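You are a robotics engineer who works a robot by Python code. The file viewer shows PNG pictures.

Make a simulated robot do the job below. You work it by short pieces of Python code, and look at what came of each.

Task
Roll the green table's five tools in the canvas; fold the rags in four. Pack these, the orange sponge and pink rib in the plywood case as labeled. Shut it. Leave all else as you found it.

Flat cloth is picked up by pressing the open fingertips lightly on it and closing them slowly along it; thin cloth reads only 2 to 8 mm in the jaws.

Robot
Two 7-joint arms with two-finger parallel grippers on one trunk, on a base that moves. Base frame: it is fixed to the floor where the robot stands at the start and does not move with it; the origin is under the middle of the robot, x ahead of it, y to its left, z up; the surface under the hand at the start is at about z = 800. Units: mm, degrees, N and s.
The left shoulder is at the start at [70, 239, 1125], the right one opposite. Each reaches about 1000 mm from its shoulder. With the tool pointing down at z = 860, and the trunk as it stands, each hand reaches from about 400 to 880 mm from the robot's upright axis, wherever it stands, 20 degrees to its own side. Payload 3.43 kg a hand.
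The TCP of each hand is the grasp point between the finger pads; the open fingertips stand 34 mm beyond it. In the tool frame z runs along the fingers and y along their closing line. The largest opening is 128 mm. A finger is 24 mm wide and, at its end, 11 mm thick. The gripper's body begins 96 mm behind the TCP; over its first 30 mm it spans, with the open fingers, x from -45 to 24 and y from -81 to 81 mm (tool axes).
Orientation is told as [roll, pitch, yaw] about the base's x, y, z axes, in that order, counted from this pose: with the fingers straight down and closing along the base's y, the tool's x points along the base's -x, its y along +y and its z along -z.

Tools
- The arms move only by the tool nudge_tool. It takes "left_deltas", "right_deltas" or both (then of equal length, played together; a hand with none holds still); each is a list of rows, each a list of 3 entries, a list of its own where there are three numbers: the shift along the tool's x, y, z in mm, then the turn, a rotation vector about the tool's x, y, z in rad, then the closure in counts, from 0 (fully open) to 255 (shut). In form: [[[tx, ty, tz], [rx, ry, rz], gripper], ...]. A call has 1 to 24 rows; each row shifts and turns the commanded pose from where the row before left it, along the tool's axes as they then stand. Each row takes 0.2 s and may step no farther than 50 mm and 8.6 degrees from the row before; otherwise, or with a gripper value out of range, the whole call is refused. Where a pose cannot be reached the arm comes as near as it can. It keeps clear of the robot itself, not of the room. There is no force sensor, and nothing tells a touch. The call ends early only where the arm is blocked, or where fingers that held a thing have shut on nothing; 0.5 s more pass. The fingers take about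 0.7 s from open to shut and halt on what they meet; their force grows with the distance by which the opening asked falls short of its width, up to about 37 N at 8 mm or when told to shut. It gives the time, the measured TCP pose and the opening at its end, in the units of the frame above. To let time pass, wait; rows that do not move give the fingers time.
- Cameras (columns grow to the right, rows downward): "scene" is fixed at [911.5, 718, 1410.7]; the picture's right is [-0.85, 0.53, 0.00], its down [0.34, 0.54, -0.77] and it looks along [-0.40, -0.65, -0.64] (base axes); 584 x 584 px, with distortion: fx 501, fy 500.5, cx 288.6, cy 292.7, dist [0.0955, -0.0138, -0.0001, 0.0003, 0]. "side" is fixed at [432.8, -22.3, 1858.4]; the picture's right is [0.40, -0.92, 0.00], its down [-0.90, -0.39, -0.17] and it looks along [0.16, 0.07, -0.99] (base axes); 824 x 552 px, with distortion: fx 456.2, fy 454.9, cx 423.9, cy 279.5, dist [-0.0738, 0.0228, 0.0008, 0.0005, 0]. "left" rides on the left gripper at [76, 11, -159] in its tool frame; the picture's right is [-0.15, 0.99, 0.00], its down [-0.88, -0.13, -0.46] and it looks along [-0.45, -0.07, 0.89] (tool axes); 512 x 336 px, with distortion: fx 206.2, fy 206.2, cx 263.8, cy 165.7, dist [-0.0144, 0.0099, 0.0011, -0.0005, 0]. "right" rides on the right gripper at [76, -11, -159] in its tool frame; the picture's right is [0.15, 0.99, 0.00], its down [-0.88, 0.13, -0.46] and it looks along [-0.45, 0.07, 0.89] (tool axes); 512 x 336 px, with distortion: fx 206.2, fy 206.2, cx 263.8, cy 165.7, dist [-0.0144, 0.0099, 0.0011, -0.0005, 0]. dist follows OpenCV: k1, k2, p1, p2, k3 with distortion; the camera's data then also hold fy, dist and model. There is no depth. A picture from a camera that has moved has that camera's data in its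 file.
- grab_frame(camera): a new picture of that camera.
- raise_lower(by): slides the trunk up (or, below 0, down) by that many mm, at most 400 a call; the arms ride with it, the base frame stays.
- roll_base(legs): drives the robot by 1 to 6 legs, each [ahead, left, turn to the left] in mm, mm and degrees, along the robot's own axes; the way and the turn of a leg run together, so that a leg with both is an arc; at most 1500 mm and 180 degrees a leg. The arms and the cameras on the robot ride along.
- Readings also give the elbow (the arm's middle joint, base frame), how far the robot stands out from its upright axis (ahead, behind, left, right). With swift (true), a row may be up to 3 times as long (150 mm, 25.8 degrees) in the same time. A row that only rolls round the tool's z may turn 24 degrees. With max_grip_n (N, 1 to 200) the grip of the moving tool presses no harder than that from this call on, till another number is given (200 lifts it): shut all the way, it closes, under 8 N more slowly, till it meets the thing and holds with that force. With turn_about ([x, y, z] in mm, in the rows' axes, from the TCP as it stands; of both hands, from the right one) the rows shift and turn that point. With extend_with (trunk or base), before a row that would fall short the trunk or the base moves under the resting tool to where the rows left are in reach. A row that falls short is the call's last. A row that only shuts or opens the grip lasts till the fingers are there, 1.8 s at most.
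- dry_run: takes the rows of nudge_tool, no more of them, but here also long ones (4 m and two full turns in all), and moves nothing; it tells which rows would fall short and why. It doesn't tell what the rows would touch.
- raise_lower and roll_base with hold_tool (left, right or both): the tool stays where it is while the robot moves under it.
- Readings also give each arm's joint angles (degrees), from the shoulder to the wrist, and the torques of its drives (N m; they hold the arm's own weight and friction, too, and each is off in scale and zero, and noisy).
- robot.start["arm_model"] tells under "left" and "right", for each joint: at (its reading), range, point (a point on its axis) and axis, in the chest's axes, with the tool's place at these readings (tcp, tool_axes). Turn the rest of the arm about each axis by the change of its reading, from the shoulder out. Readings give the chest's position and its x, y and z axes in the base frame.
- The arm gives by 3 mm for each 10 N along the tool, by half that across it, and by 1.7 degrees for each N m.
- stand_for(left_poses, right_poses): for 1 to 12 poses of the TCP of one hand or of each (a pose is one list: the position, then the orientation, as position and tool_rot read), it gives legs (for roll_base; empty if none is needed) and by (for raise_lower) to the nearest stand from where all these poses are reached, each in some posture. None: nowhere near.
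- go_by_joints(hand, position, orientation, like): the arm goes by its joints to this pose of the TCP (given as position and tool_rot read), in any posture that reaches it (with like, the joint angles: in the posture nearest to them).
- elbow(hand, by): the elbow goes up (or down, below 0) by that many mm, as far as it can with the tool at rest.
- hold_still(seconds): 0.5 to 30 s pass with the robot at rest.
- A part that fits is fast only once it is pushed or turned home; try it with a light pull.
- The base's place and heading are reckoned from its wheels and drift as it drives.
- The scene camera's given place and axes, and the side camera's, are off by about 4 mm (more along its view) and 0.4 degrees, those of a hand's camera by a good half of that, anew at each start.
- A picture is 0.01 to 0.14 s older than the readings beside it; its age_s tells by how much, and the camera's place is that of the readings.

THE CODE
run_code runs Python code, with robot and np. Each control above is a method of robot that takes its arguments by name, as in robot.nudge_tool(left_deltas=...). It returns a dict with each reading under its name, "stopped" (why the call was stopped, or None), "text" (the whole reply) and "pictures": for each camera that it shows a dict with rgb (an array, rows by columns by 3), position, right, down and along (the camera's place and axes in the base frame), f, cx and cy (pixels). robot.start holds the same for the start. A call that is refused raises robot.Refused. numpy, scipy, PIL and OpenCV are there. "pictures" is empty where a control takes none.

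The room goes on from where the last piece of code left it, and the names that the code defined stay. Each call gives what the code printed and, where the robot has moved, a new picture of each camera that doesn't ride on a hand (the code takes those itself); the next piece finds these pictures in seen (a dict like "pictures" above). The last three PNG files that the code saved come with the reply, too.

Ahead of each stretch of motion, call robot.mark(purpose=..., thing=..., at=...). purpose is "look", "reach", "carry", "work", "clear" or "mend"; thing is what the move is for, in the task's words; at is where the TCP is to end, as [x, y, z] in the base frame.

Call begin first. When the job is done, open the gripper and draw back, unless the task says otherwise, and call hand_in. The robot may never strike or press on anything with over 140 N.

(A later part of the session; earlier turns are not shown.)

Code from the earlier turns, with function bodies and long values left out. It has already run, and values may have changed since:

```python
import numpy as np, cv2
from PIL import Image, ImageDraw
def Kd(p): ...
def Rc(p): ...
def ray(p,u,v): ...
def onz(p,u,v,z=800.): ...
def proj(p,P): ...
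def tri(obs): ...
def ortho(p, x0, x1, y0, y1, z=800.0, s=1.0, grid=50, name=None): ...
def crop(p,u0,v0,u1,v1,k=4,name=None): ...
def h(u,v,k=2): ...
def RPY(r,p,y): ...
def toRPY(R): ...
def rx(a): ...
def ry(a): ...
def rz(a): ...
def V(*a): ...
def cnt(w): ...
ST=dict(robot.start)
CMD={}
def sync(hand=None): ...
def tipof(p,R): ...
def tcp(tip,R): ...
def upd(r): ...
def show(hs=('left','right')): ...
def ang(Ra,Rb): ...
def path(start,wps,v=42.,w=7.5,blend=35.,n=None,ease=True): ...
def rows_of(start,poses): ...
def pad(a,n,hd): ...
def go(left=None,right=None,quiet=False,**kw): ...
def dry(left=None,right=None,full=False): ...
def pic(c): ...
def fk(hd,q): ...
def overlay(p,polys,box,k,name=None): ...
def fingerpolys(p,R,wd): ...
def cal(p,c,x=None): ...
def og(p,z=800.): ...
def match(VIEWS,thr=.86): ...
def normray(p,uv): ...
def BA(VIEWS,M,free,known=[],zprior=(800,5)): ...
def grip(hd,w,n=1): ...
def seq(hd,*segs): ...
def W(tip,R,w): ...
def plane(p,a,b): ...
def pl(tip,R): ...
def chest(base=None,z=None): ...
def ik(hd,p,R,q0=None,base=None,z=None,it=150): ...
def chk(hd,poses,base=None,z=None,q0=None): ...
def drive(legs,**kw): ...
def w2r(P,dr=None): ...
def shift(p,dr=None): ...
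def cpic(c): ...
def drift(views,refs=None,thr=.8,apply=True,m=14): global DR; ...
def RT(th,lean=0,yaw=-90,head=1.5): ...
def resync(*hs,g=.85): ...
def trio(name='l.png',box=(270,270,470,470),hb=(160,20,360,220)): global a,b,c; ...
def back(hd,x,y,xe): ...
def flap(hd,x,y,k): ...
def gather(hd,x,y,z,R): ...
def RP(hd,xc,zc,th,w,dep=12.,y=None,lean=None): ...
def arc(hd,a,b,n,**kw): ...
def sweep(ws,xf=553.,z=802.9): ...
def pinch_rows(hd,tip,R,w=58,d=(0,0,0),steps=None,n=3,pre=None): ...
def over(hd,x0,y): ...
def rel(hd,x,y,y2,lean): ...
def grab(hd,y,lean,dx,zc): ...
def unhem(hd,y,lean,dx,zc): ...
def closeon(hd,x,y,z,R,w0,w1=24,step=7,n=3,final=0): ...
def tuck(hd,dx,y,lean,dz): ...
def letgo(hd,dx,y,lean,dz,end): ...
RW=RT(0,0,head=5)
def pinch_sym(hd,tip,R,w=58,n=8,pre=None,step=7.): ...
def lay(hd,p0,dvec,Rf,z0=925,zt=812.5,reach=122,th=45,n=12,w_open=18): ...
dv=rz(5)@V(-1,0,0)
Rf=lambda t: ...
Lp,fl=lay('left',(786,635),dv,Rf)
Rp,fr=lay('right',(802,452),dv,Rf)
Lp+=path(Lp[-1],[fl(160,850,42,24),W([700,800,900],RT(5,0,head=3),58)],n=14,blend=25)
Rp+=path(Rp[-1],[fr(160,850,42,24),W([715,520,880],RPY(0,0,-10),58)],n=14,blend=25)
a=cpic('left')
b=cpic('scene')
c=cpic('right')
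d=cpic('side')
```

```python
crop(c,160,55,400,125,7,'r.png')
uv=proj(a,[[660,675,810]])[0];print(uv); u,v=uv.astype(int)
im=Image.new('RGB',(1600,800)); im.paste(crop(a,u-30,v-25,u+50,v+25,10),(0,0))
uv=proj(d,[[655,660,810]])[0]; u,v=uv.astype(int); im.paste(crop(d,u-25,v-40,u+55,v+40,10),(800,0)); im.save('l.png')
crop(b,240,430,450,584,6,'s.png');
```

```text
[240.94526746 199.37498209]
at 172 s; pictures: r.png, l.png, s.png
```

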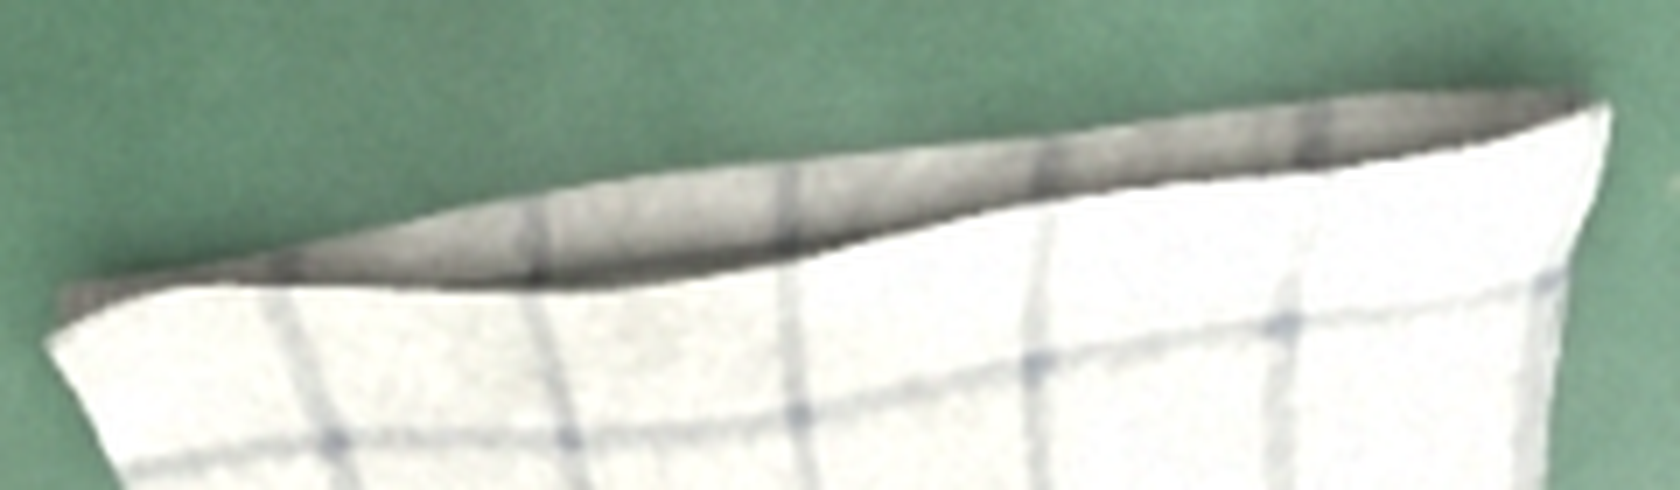

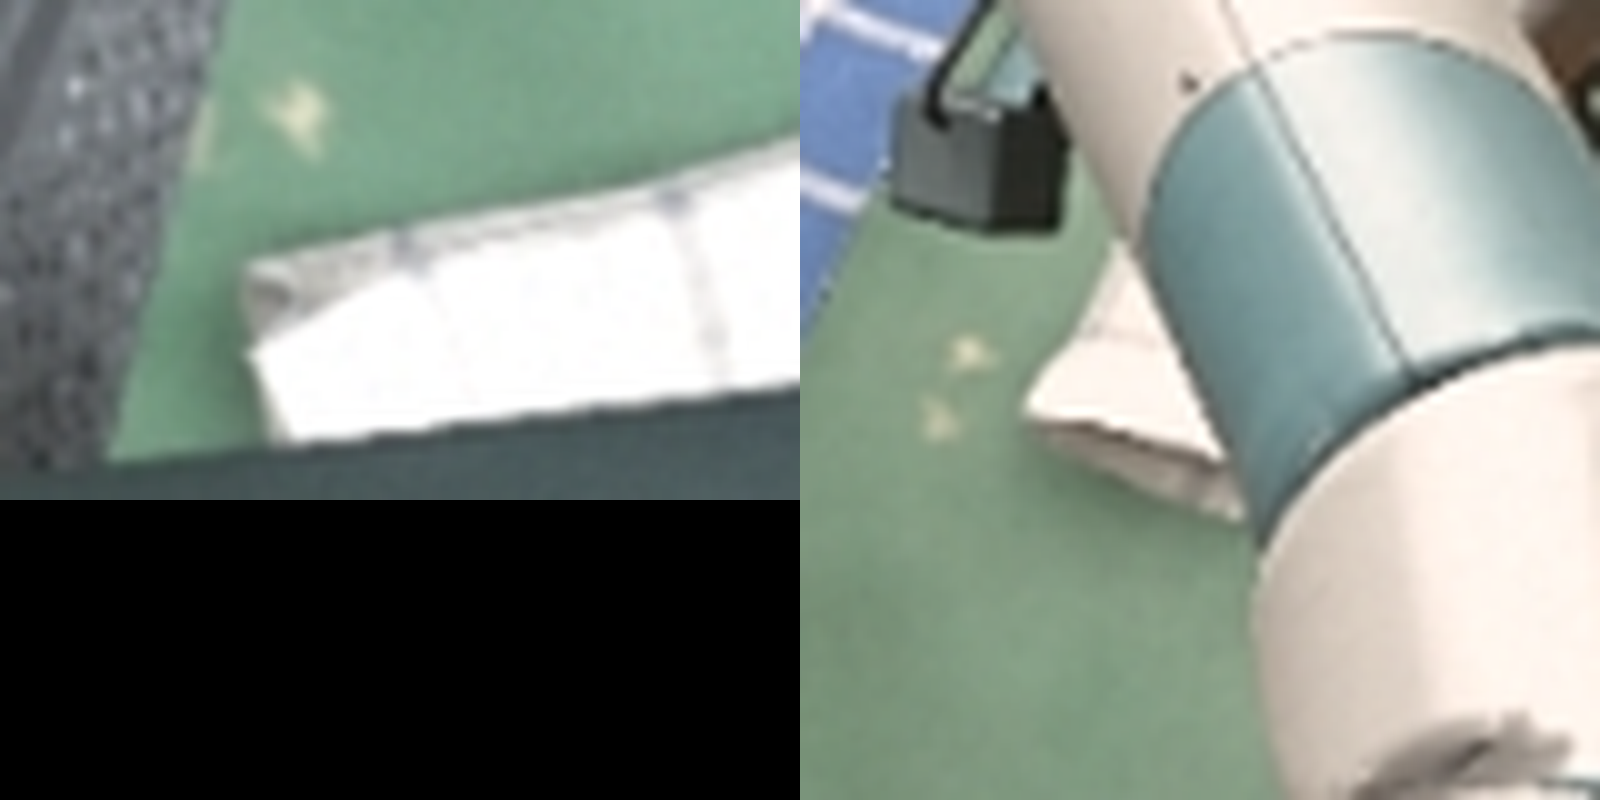

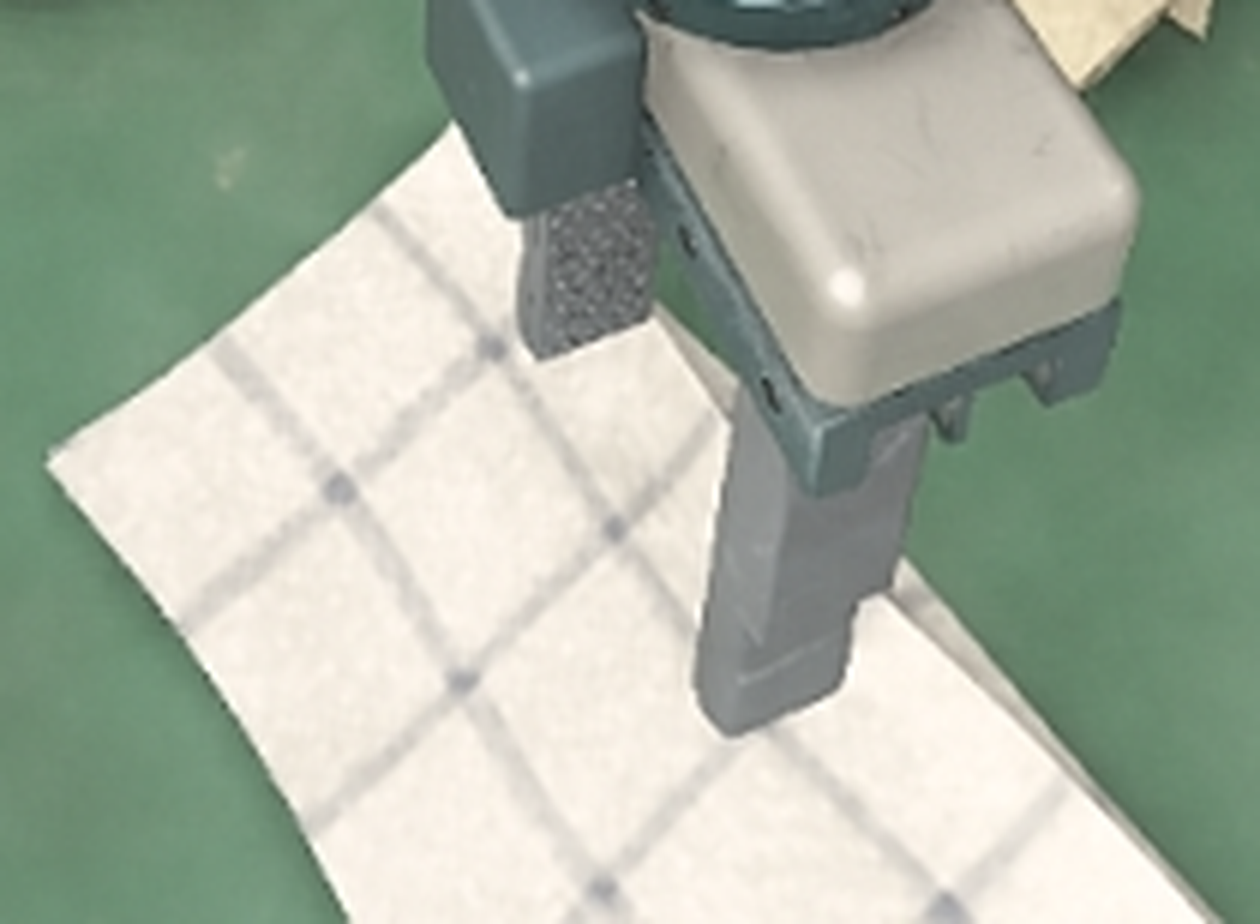

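```python
resync('right')
R2w=RPY(0,0,8)
Rp=pinch_sym('right',[716,539,799.2],R2w,w=40,n=6,pre=[W([716,537,840],R2w,42)],step=5.5)
dry(right=Rp); go(right=Rp)
c=cpic('right');b=cpic('scene');a=cpic('left')
crop(c,80,0,440,220,4,'r.png');crop(b,220,430,450,584,6,'s.png');
```

```text
every row is in reach
t 176.6 stopped None base [49.4, 704.6, 0.1] chest z 1126.3
  right tcp [716.  539.1 836.3] rot [0.1, -0.4, 8.0] tip [716.2 539.2 802.3] open 2.2 err [0.  0.1 3.1] q [96.0, 29.8, -107.8, 88.3, -84.6, 74.9, -131.0] elb [504.0, 282.9, 1157.0]
at 177 s; pictures: scene, side, r.png, s.png
```

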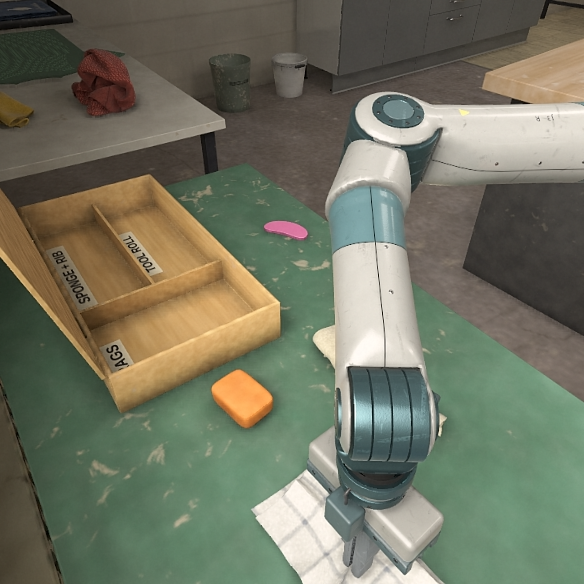

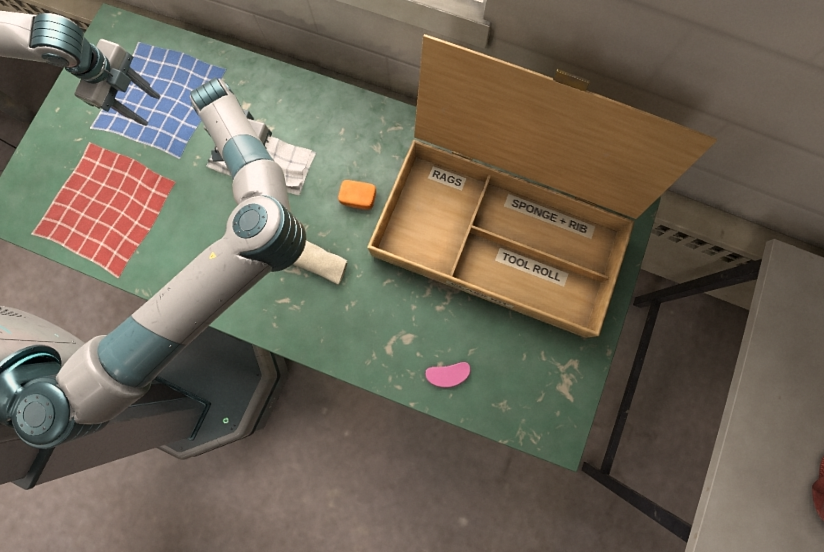

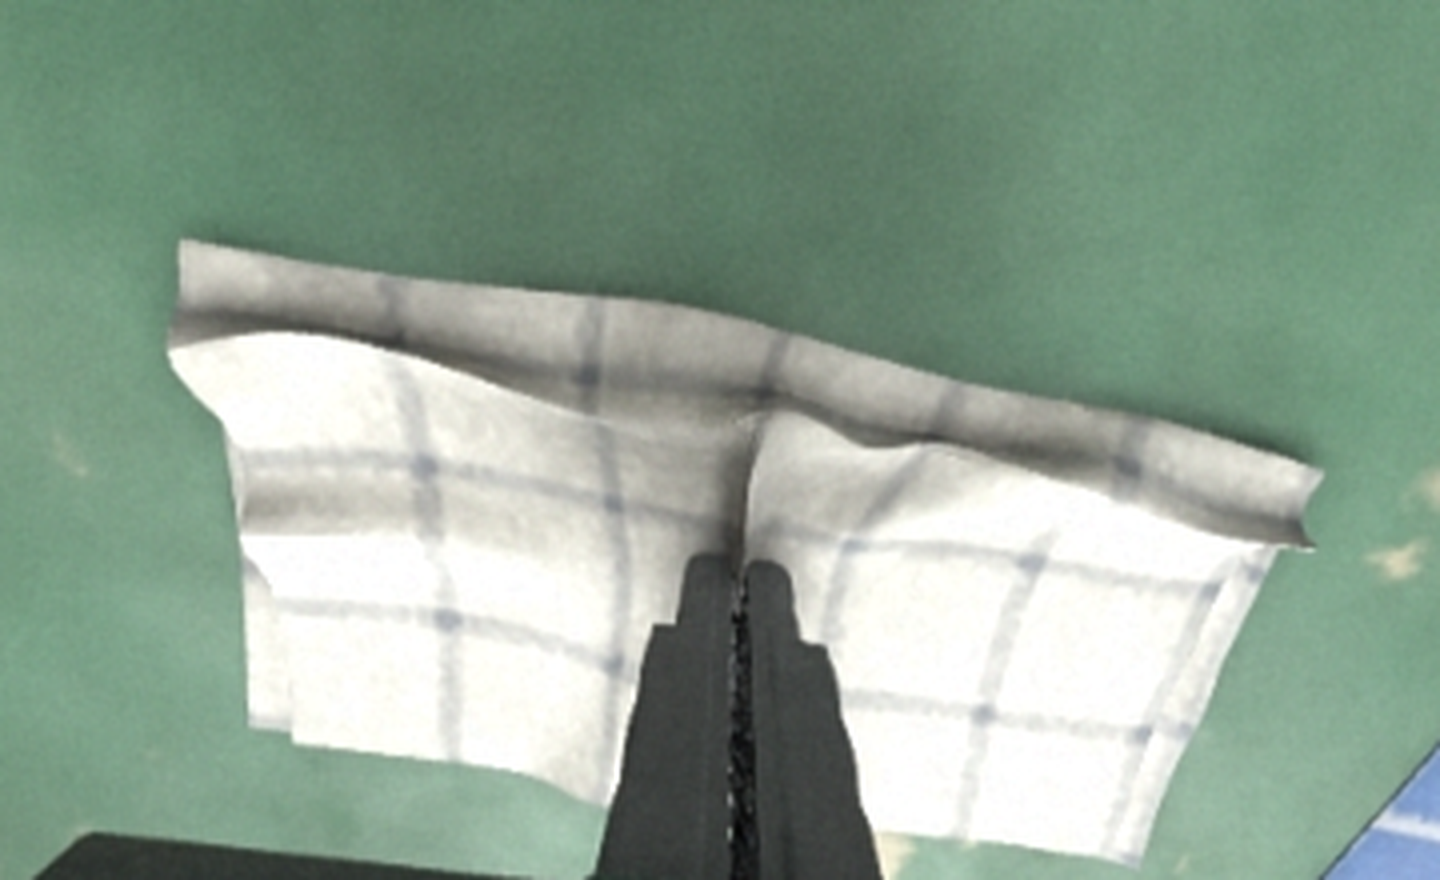

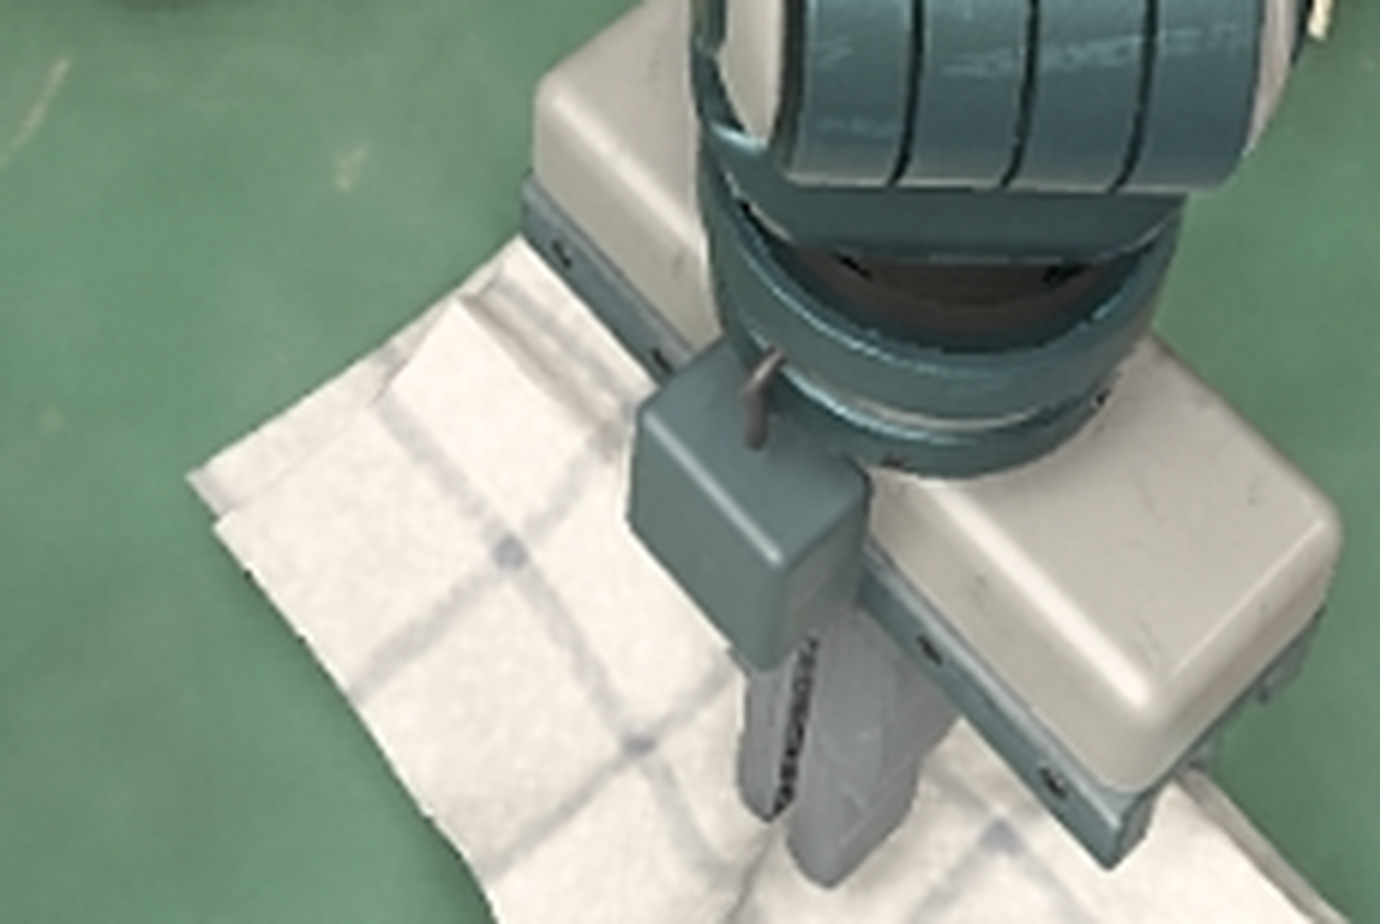

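```python
robot.mark(purpose='mend',thing='rags',at=[765,455,860])
Rp=[W([716,539,799.4+.15*i],R2w,w) for i,w in enumerate((12,18,24,30,36,41,41))]
RW=RT(0,0,head=6)
Rp+=path(Rp[-1],[W([716,536,845],R2w,41),W([762,458,850],RW,38)],n=15,blend=20)
resync('left')
Lp=pad([],12,'left')+seq('left',('p',[W([748,645,850],RW,38)],dict(n=10)))
dry(left=Lp,right=Rp); go(left=Lp,right=Rp)
a=cpic('left'); b=cpic('scene'); c=cpic('right'); d=cpic('side')
ortho(c,620,830,380,600,z=803,s=4,grid=10,name='o.png');ortho(a,620,830,520,710,z=803,s=4,grid=10,name='o2.png');
```

```text
every row is in reach
t 182.5 stopped None base [49.4, 704.6, 0.2] chest z 1125.8
  left tcp [747.7 643.6 883.9] rot [0.1, 0.0, -84.3] tip [747.8 643.6 849.9] open 38.7 err [-0.3 -1.4 -0.1] q [98.5, -0.4, -107.5, 61.5, 105.8, -78.7, -25.2] elb [544.0, 913.9, 1180.0]
  right tcp [761.8 456.3 883.5] rot [0.1, 0.3, -83.9] tip [761.8 456.5 849.5] open 38.2 err [-0.2 -1.7 -0.5] q [100.9, 33.3, -110.3, 78.3, -78.0, 77.7, -54.1] elb [488.0, 259.0, 1186.0]
at 183 s; pictures: scene, side, o.png, o2.png
```

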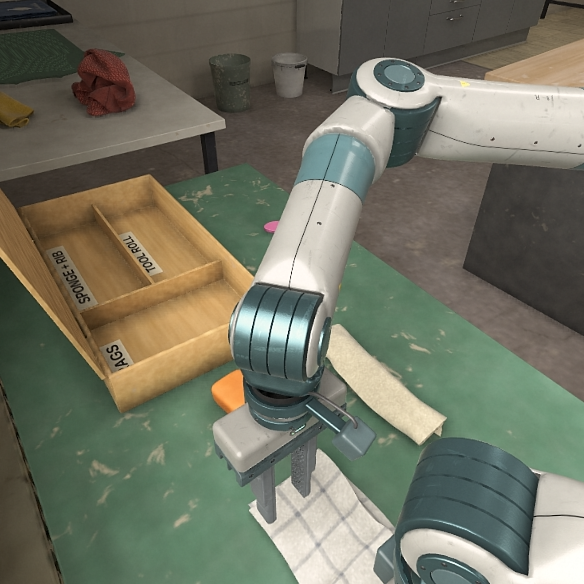

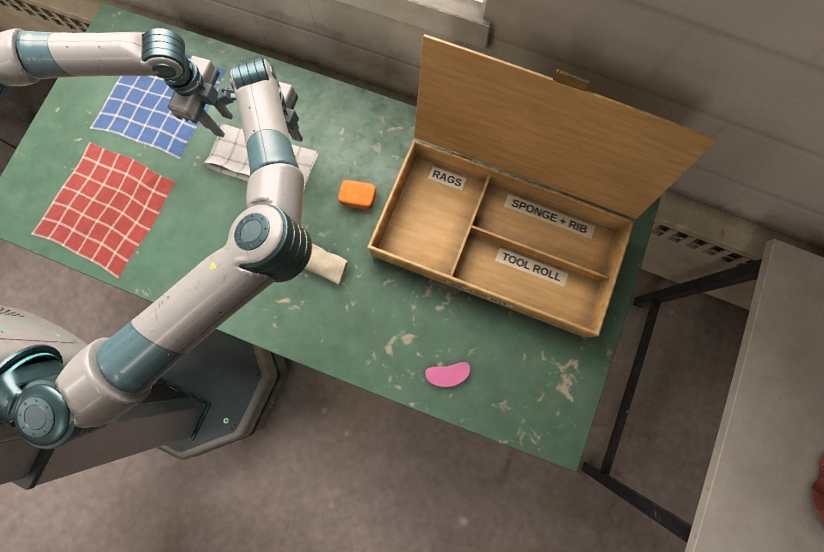

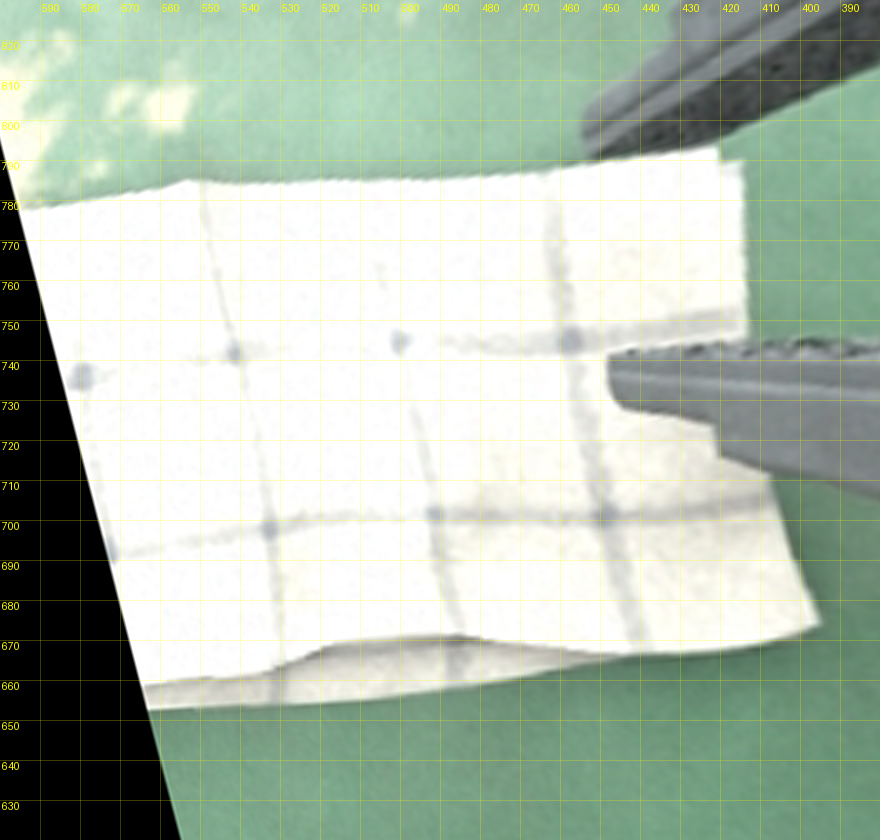

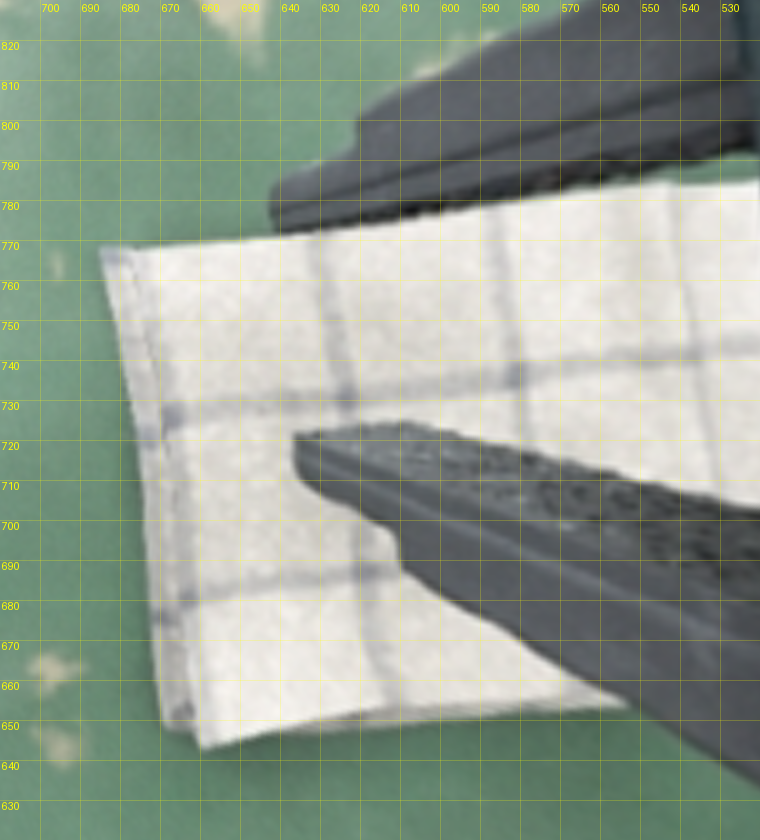

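```python
resync()
dn=rz(6)@V(-1,0,0)
robot.mark(purpose='mend',thing='rags',at=[722,630,834])
st=(34,28,22,16,10,0)
Lp=pinch_rows('left',[740,632,799.4],RW,40,dn*.9,st,n=4);Rp=pinch_rows('right',[756.5,455,799.4],RW,40,dn*.9,st,n=4)
go(left=Lp,right=Rp)
assert min(ST['left_opening'],ST['right_opening'])>1
def excursion(hd):
    p=tipof(*CMD[hd][:2]); p[2]=0
    f=lambda s,z:W(p+dn*s+V(0,0,z),RW,0)
    return seq(hd,('p',[f(8,835),f(60,882),f(125,874),f(150,850)],dict(n=11,blend=20))),f
Lp,fl=excursion('left');Rp,fr=excursion('right')
dry(left=Lp,right=Rp); go(left=Lp,right=Rp)
trio(hb=(100,0,420,320),box=(200,330,454,584))
```

```text
t 190.4 stopped None base [49.4, 704.6, 0.1] chest z 1125.1
  left tcp [724.4 629.9 836.6] rot [0.3, 0.0, -83.8] tip [724.6 629.9 802.6] open 2.5 err [ 0.5 -0.4  3.2] q [95.9, -1.0, -110.0, 65.5, 103.6, -74.2, -20.0] elb [546.0, 909.0, 1158.0]
  right tcp [741.1 453.5 836.9] rot [0.4, -0.1, -83.9] tip [741.3 453.5 802.9] open 2.5 err [0.7 0.2 3.5] q [98.8, 35.0, -113.1, 83.1, -80.9, 72.7, -50.8] elb [484.0, 248.0, 1169.0]
every row is in reach
t 193.2 stopped None base [49.4, 704.6, 0.1] chest z 1126.2
  left tcp [574.9 615.  883.9] rot [0.2, 0.1, -83.8] tip [575.  615.1 849.9] open 2.5 err [ 0.2  0.4 -0.1] q [105.0, 2.6, -108.9, 97.1, 102.9, -70.6, 6.2] elb [536.0, 936.0, 1227.0]
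  right tcp [591.1 438.  884.1] rot [0.1, -0.1, -83.9] tip [591.2 437.9 850.1] open 2.5 err [-0.1  0.4  0.1] q [107.8, 49.3, -114.7, 115.8, -84.6, 75.2, -32.8] elb [410.0, 163.0, 1206.0]
at 193 s; pictures: scene, side, l.png
```

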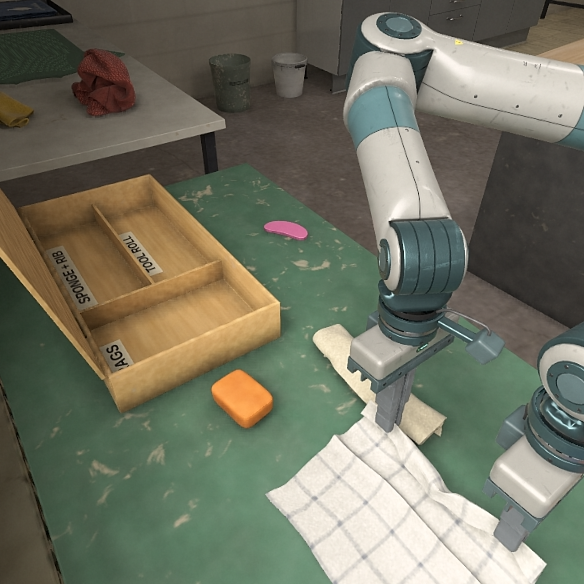

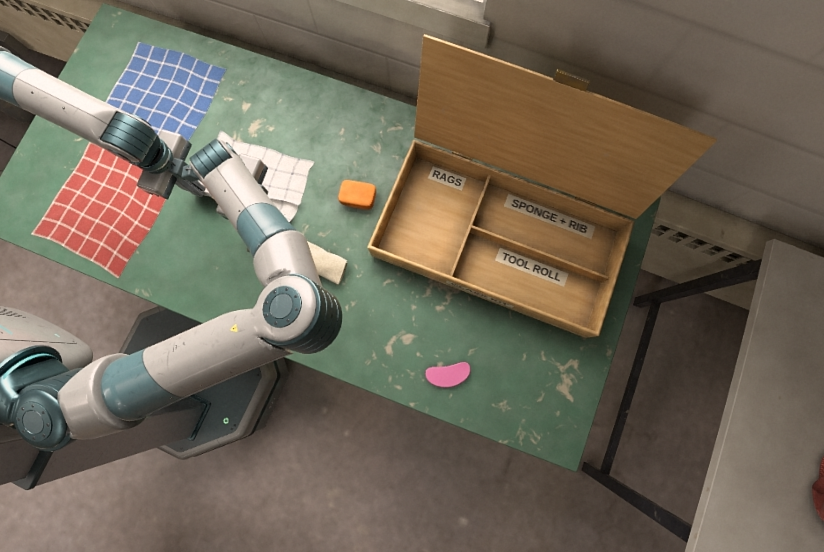

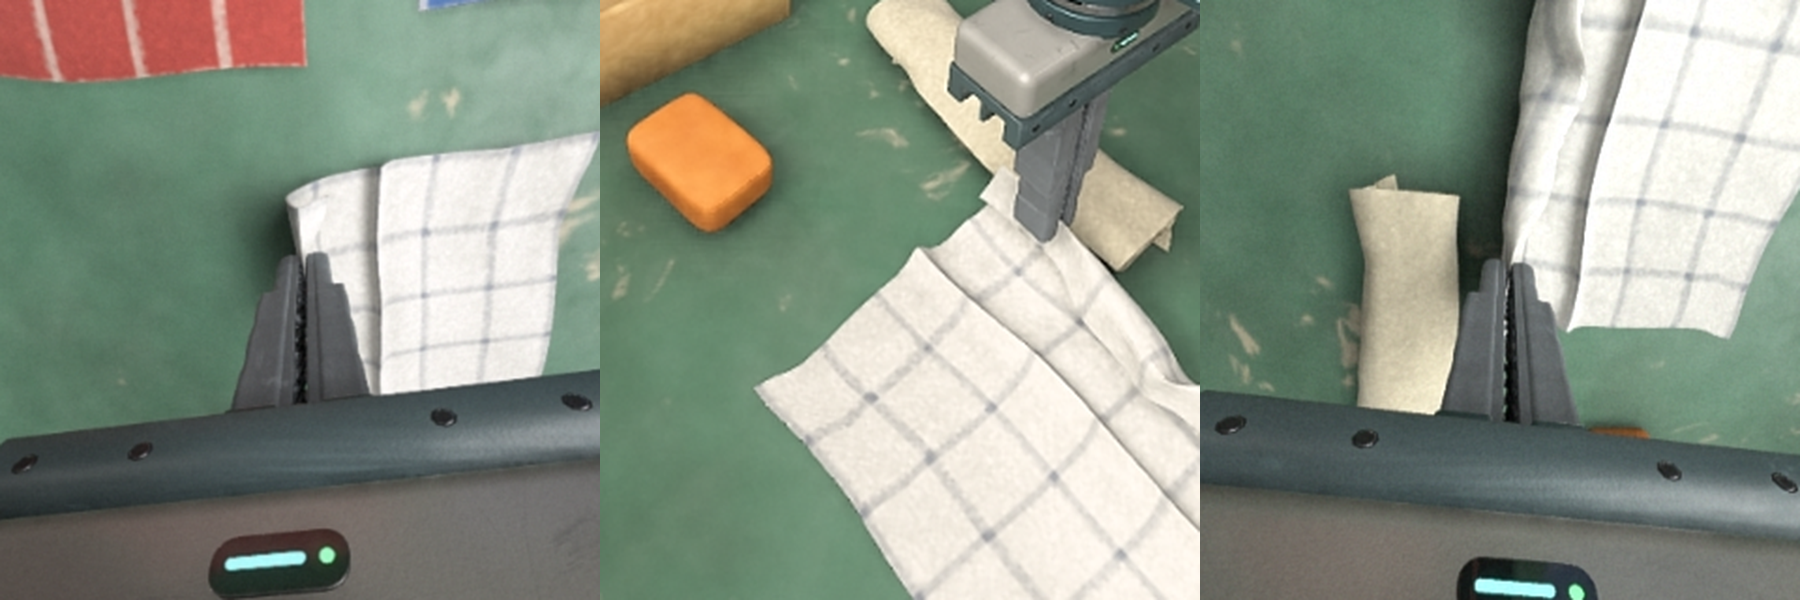

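```python
print('crest end',tri([(b,335.3,435.5),(c,297,176.5)]),'far corner',tri([(b,265.5,494),(c,382.5,179.3)]))
crop(b,255,385,435,565,6,'s.png');crop(c,240,60,400,190,7,'r.png');crop(a,240,60,430,160,7,'l.png')
print(onz(a,*(100+598*.5333,132*.5333),801.5).round(0),onz(a,100+382*.5333,165*.5333,812).round(0))
```

```text
crest end (array([646.8, 399.2, 815.4]), [1.5, 1.5]) far corner (array([766.1, 415.7, 802. ]), [0.3, 0.3])
[747. 677. 802.] [622. 665. 812.]
at 193 s; pictures: s.png, r.png, l.png
```

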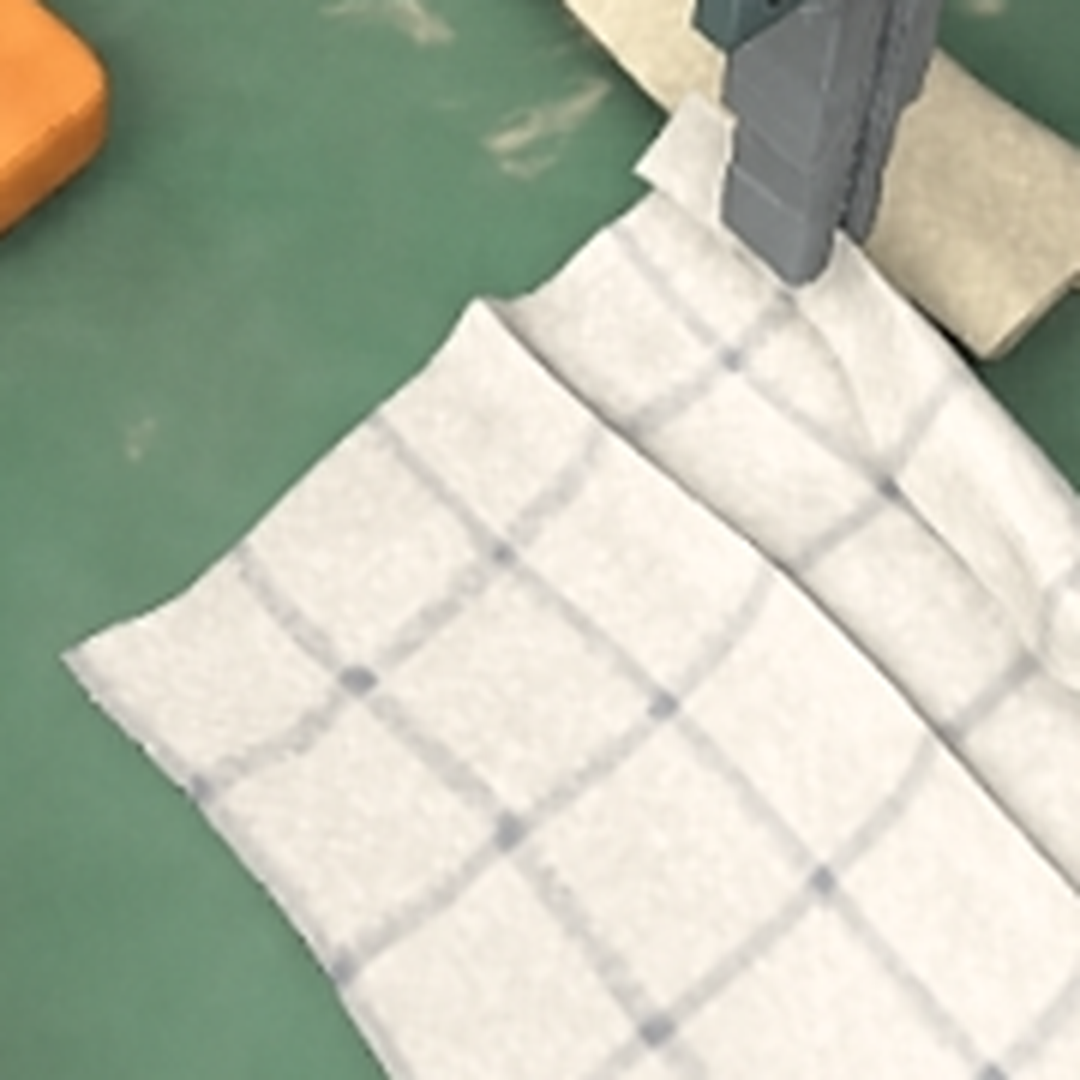

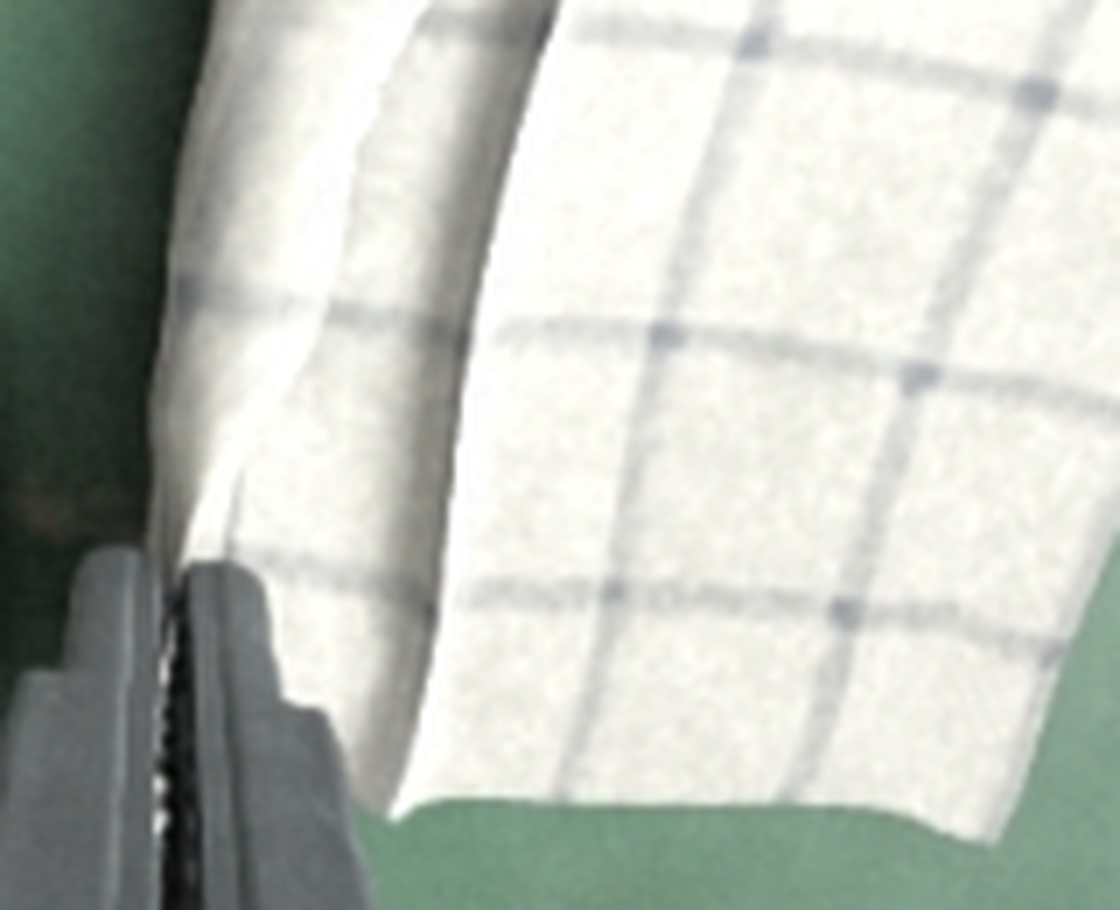

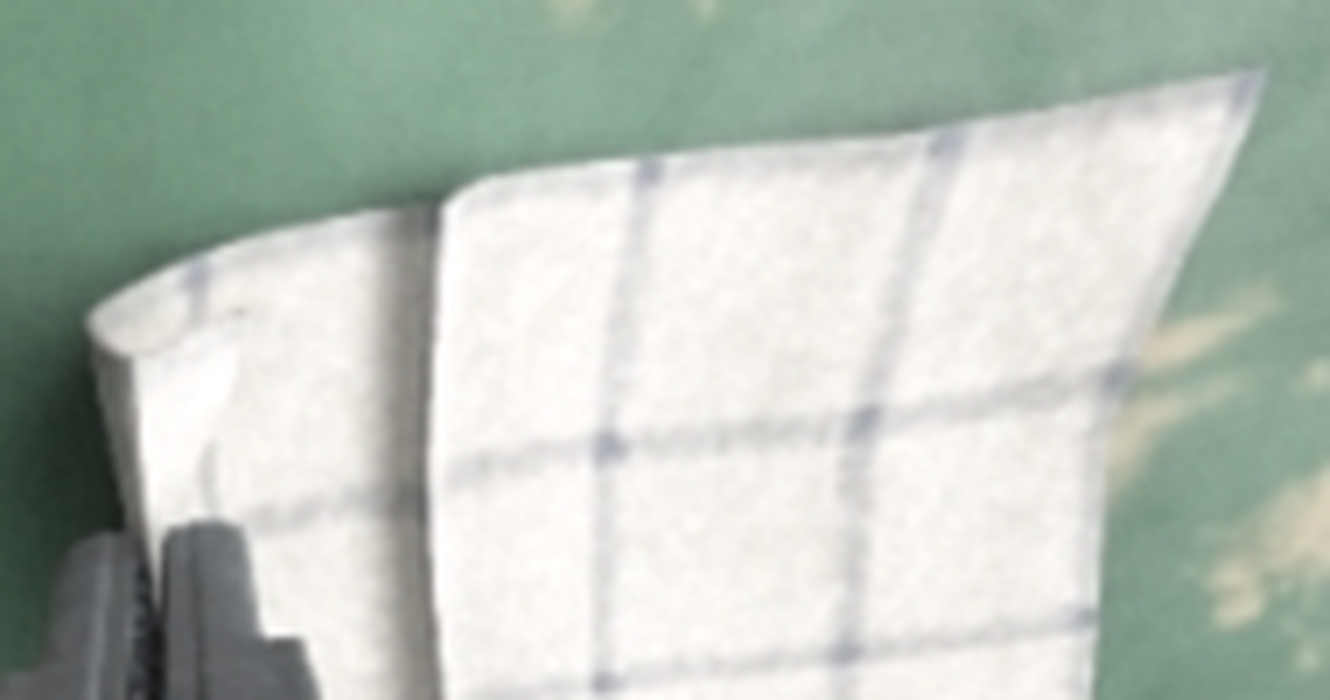

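```python
import inspect
show()
a=cpic('left'); b=cpic('scene'); c=cpic('right'); s=cpic('side')
from PIL import Image
Image.fromarray(np.vstack([a['rgb'],c['rgb']])).resize((1024,1344),Image.LANCZOS).save('h.png')
Image.fromarray(b['rgb']).resize((1168,1168),Image.LANCZOS).save('b.png')
Image.fromarray(s['rgb']).resize((1648,1104),Image.LANCZOS).save('s.png')
```

```text
t 193.2 stopped None base [49.4, 704.6, 0.1] chest z 1126.2
  left tcp [574.9 615.  883.9] rot [0.2, 0.1, -83.8] tip [575.  615.1 849.9] open 2.5 err [ 0.2  0.4 -0.1] q [105.0, 2.6, -108.9, 97.1, 102.9, -70.6, 6.2] elb [536.0, 936.0, 1227.0]
  right tcp [591.1 438.  884.1] rot [0.1, -0.1, -83.9] tip [591.2 437.9 850.1] open 2.5 err [-0.1  0.4  0.1] q [107.8, 49.3, -114.7, 115.8, -84.6, 75.2, -32.8] elb [410.0, 163.0, 1206.0]
at 193 s; pictures: h.png, b.png, s.png
```

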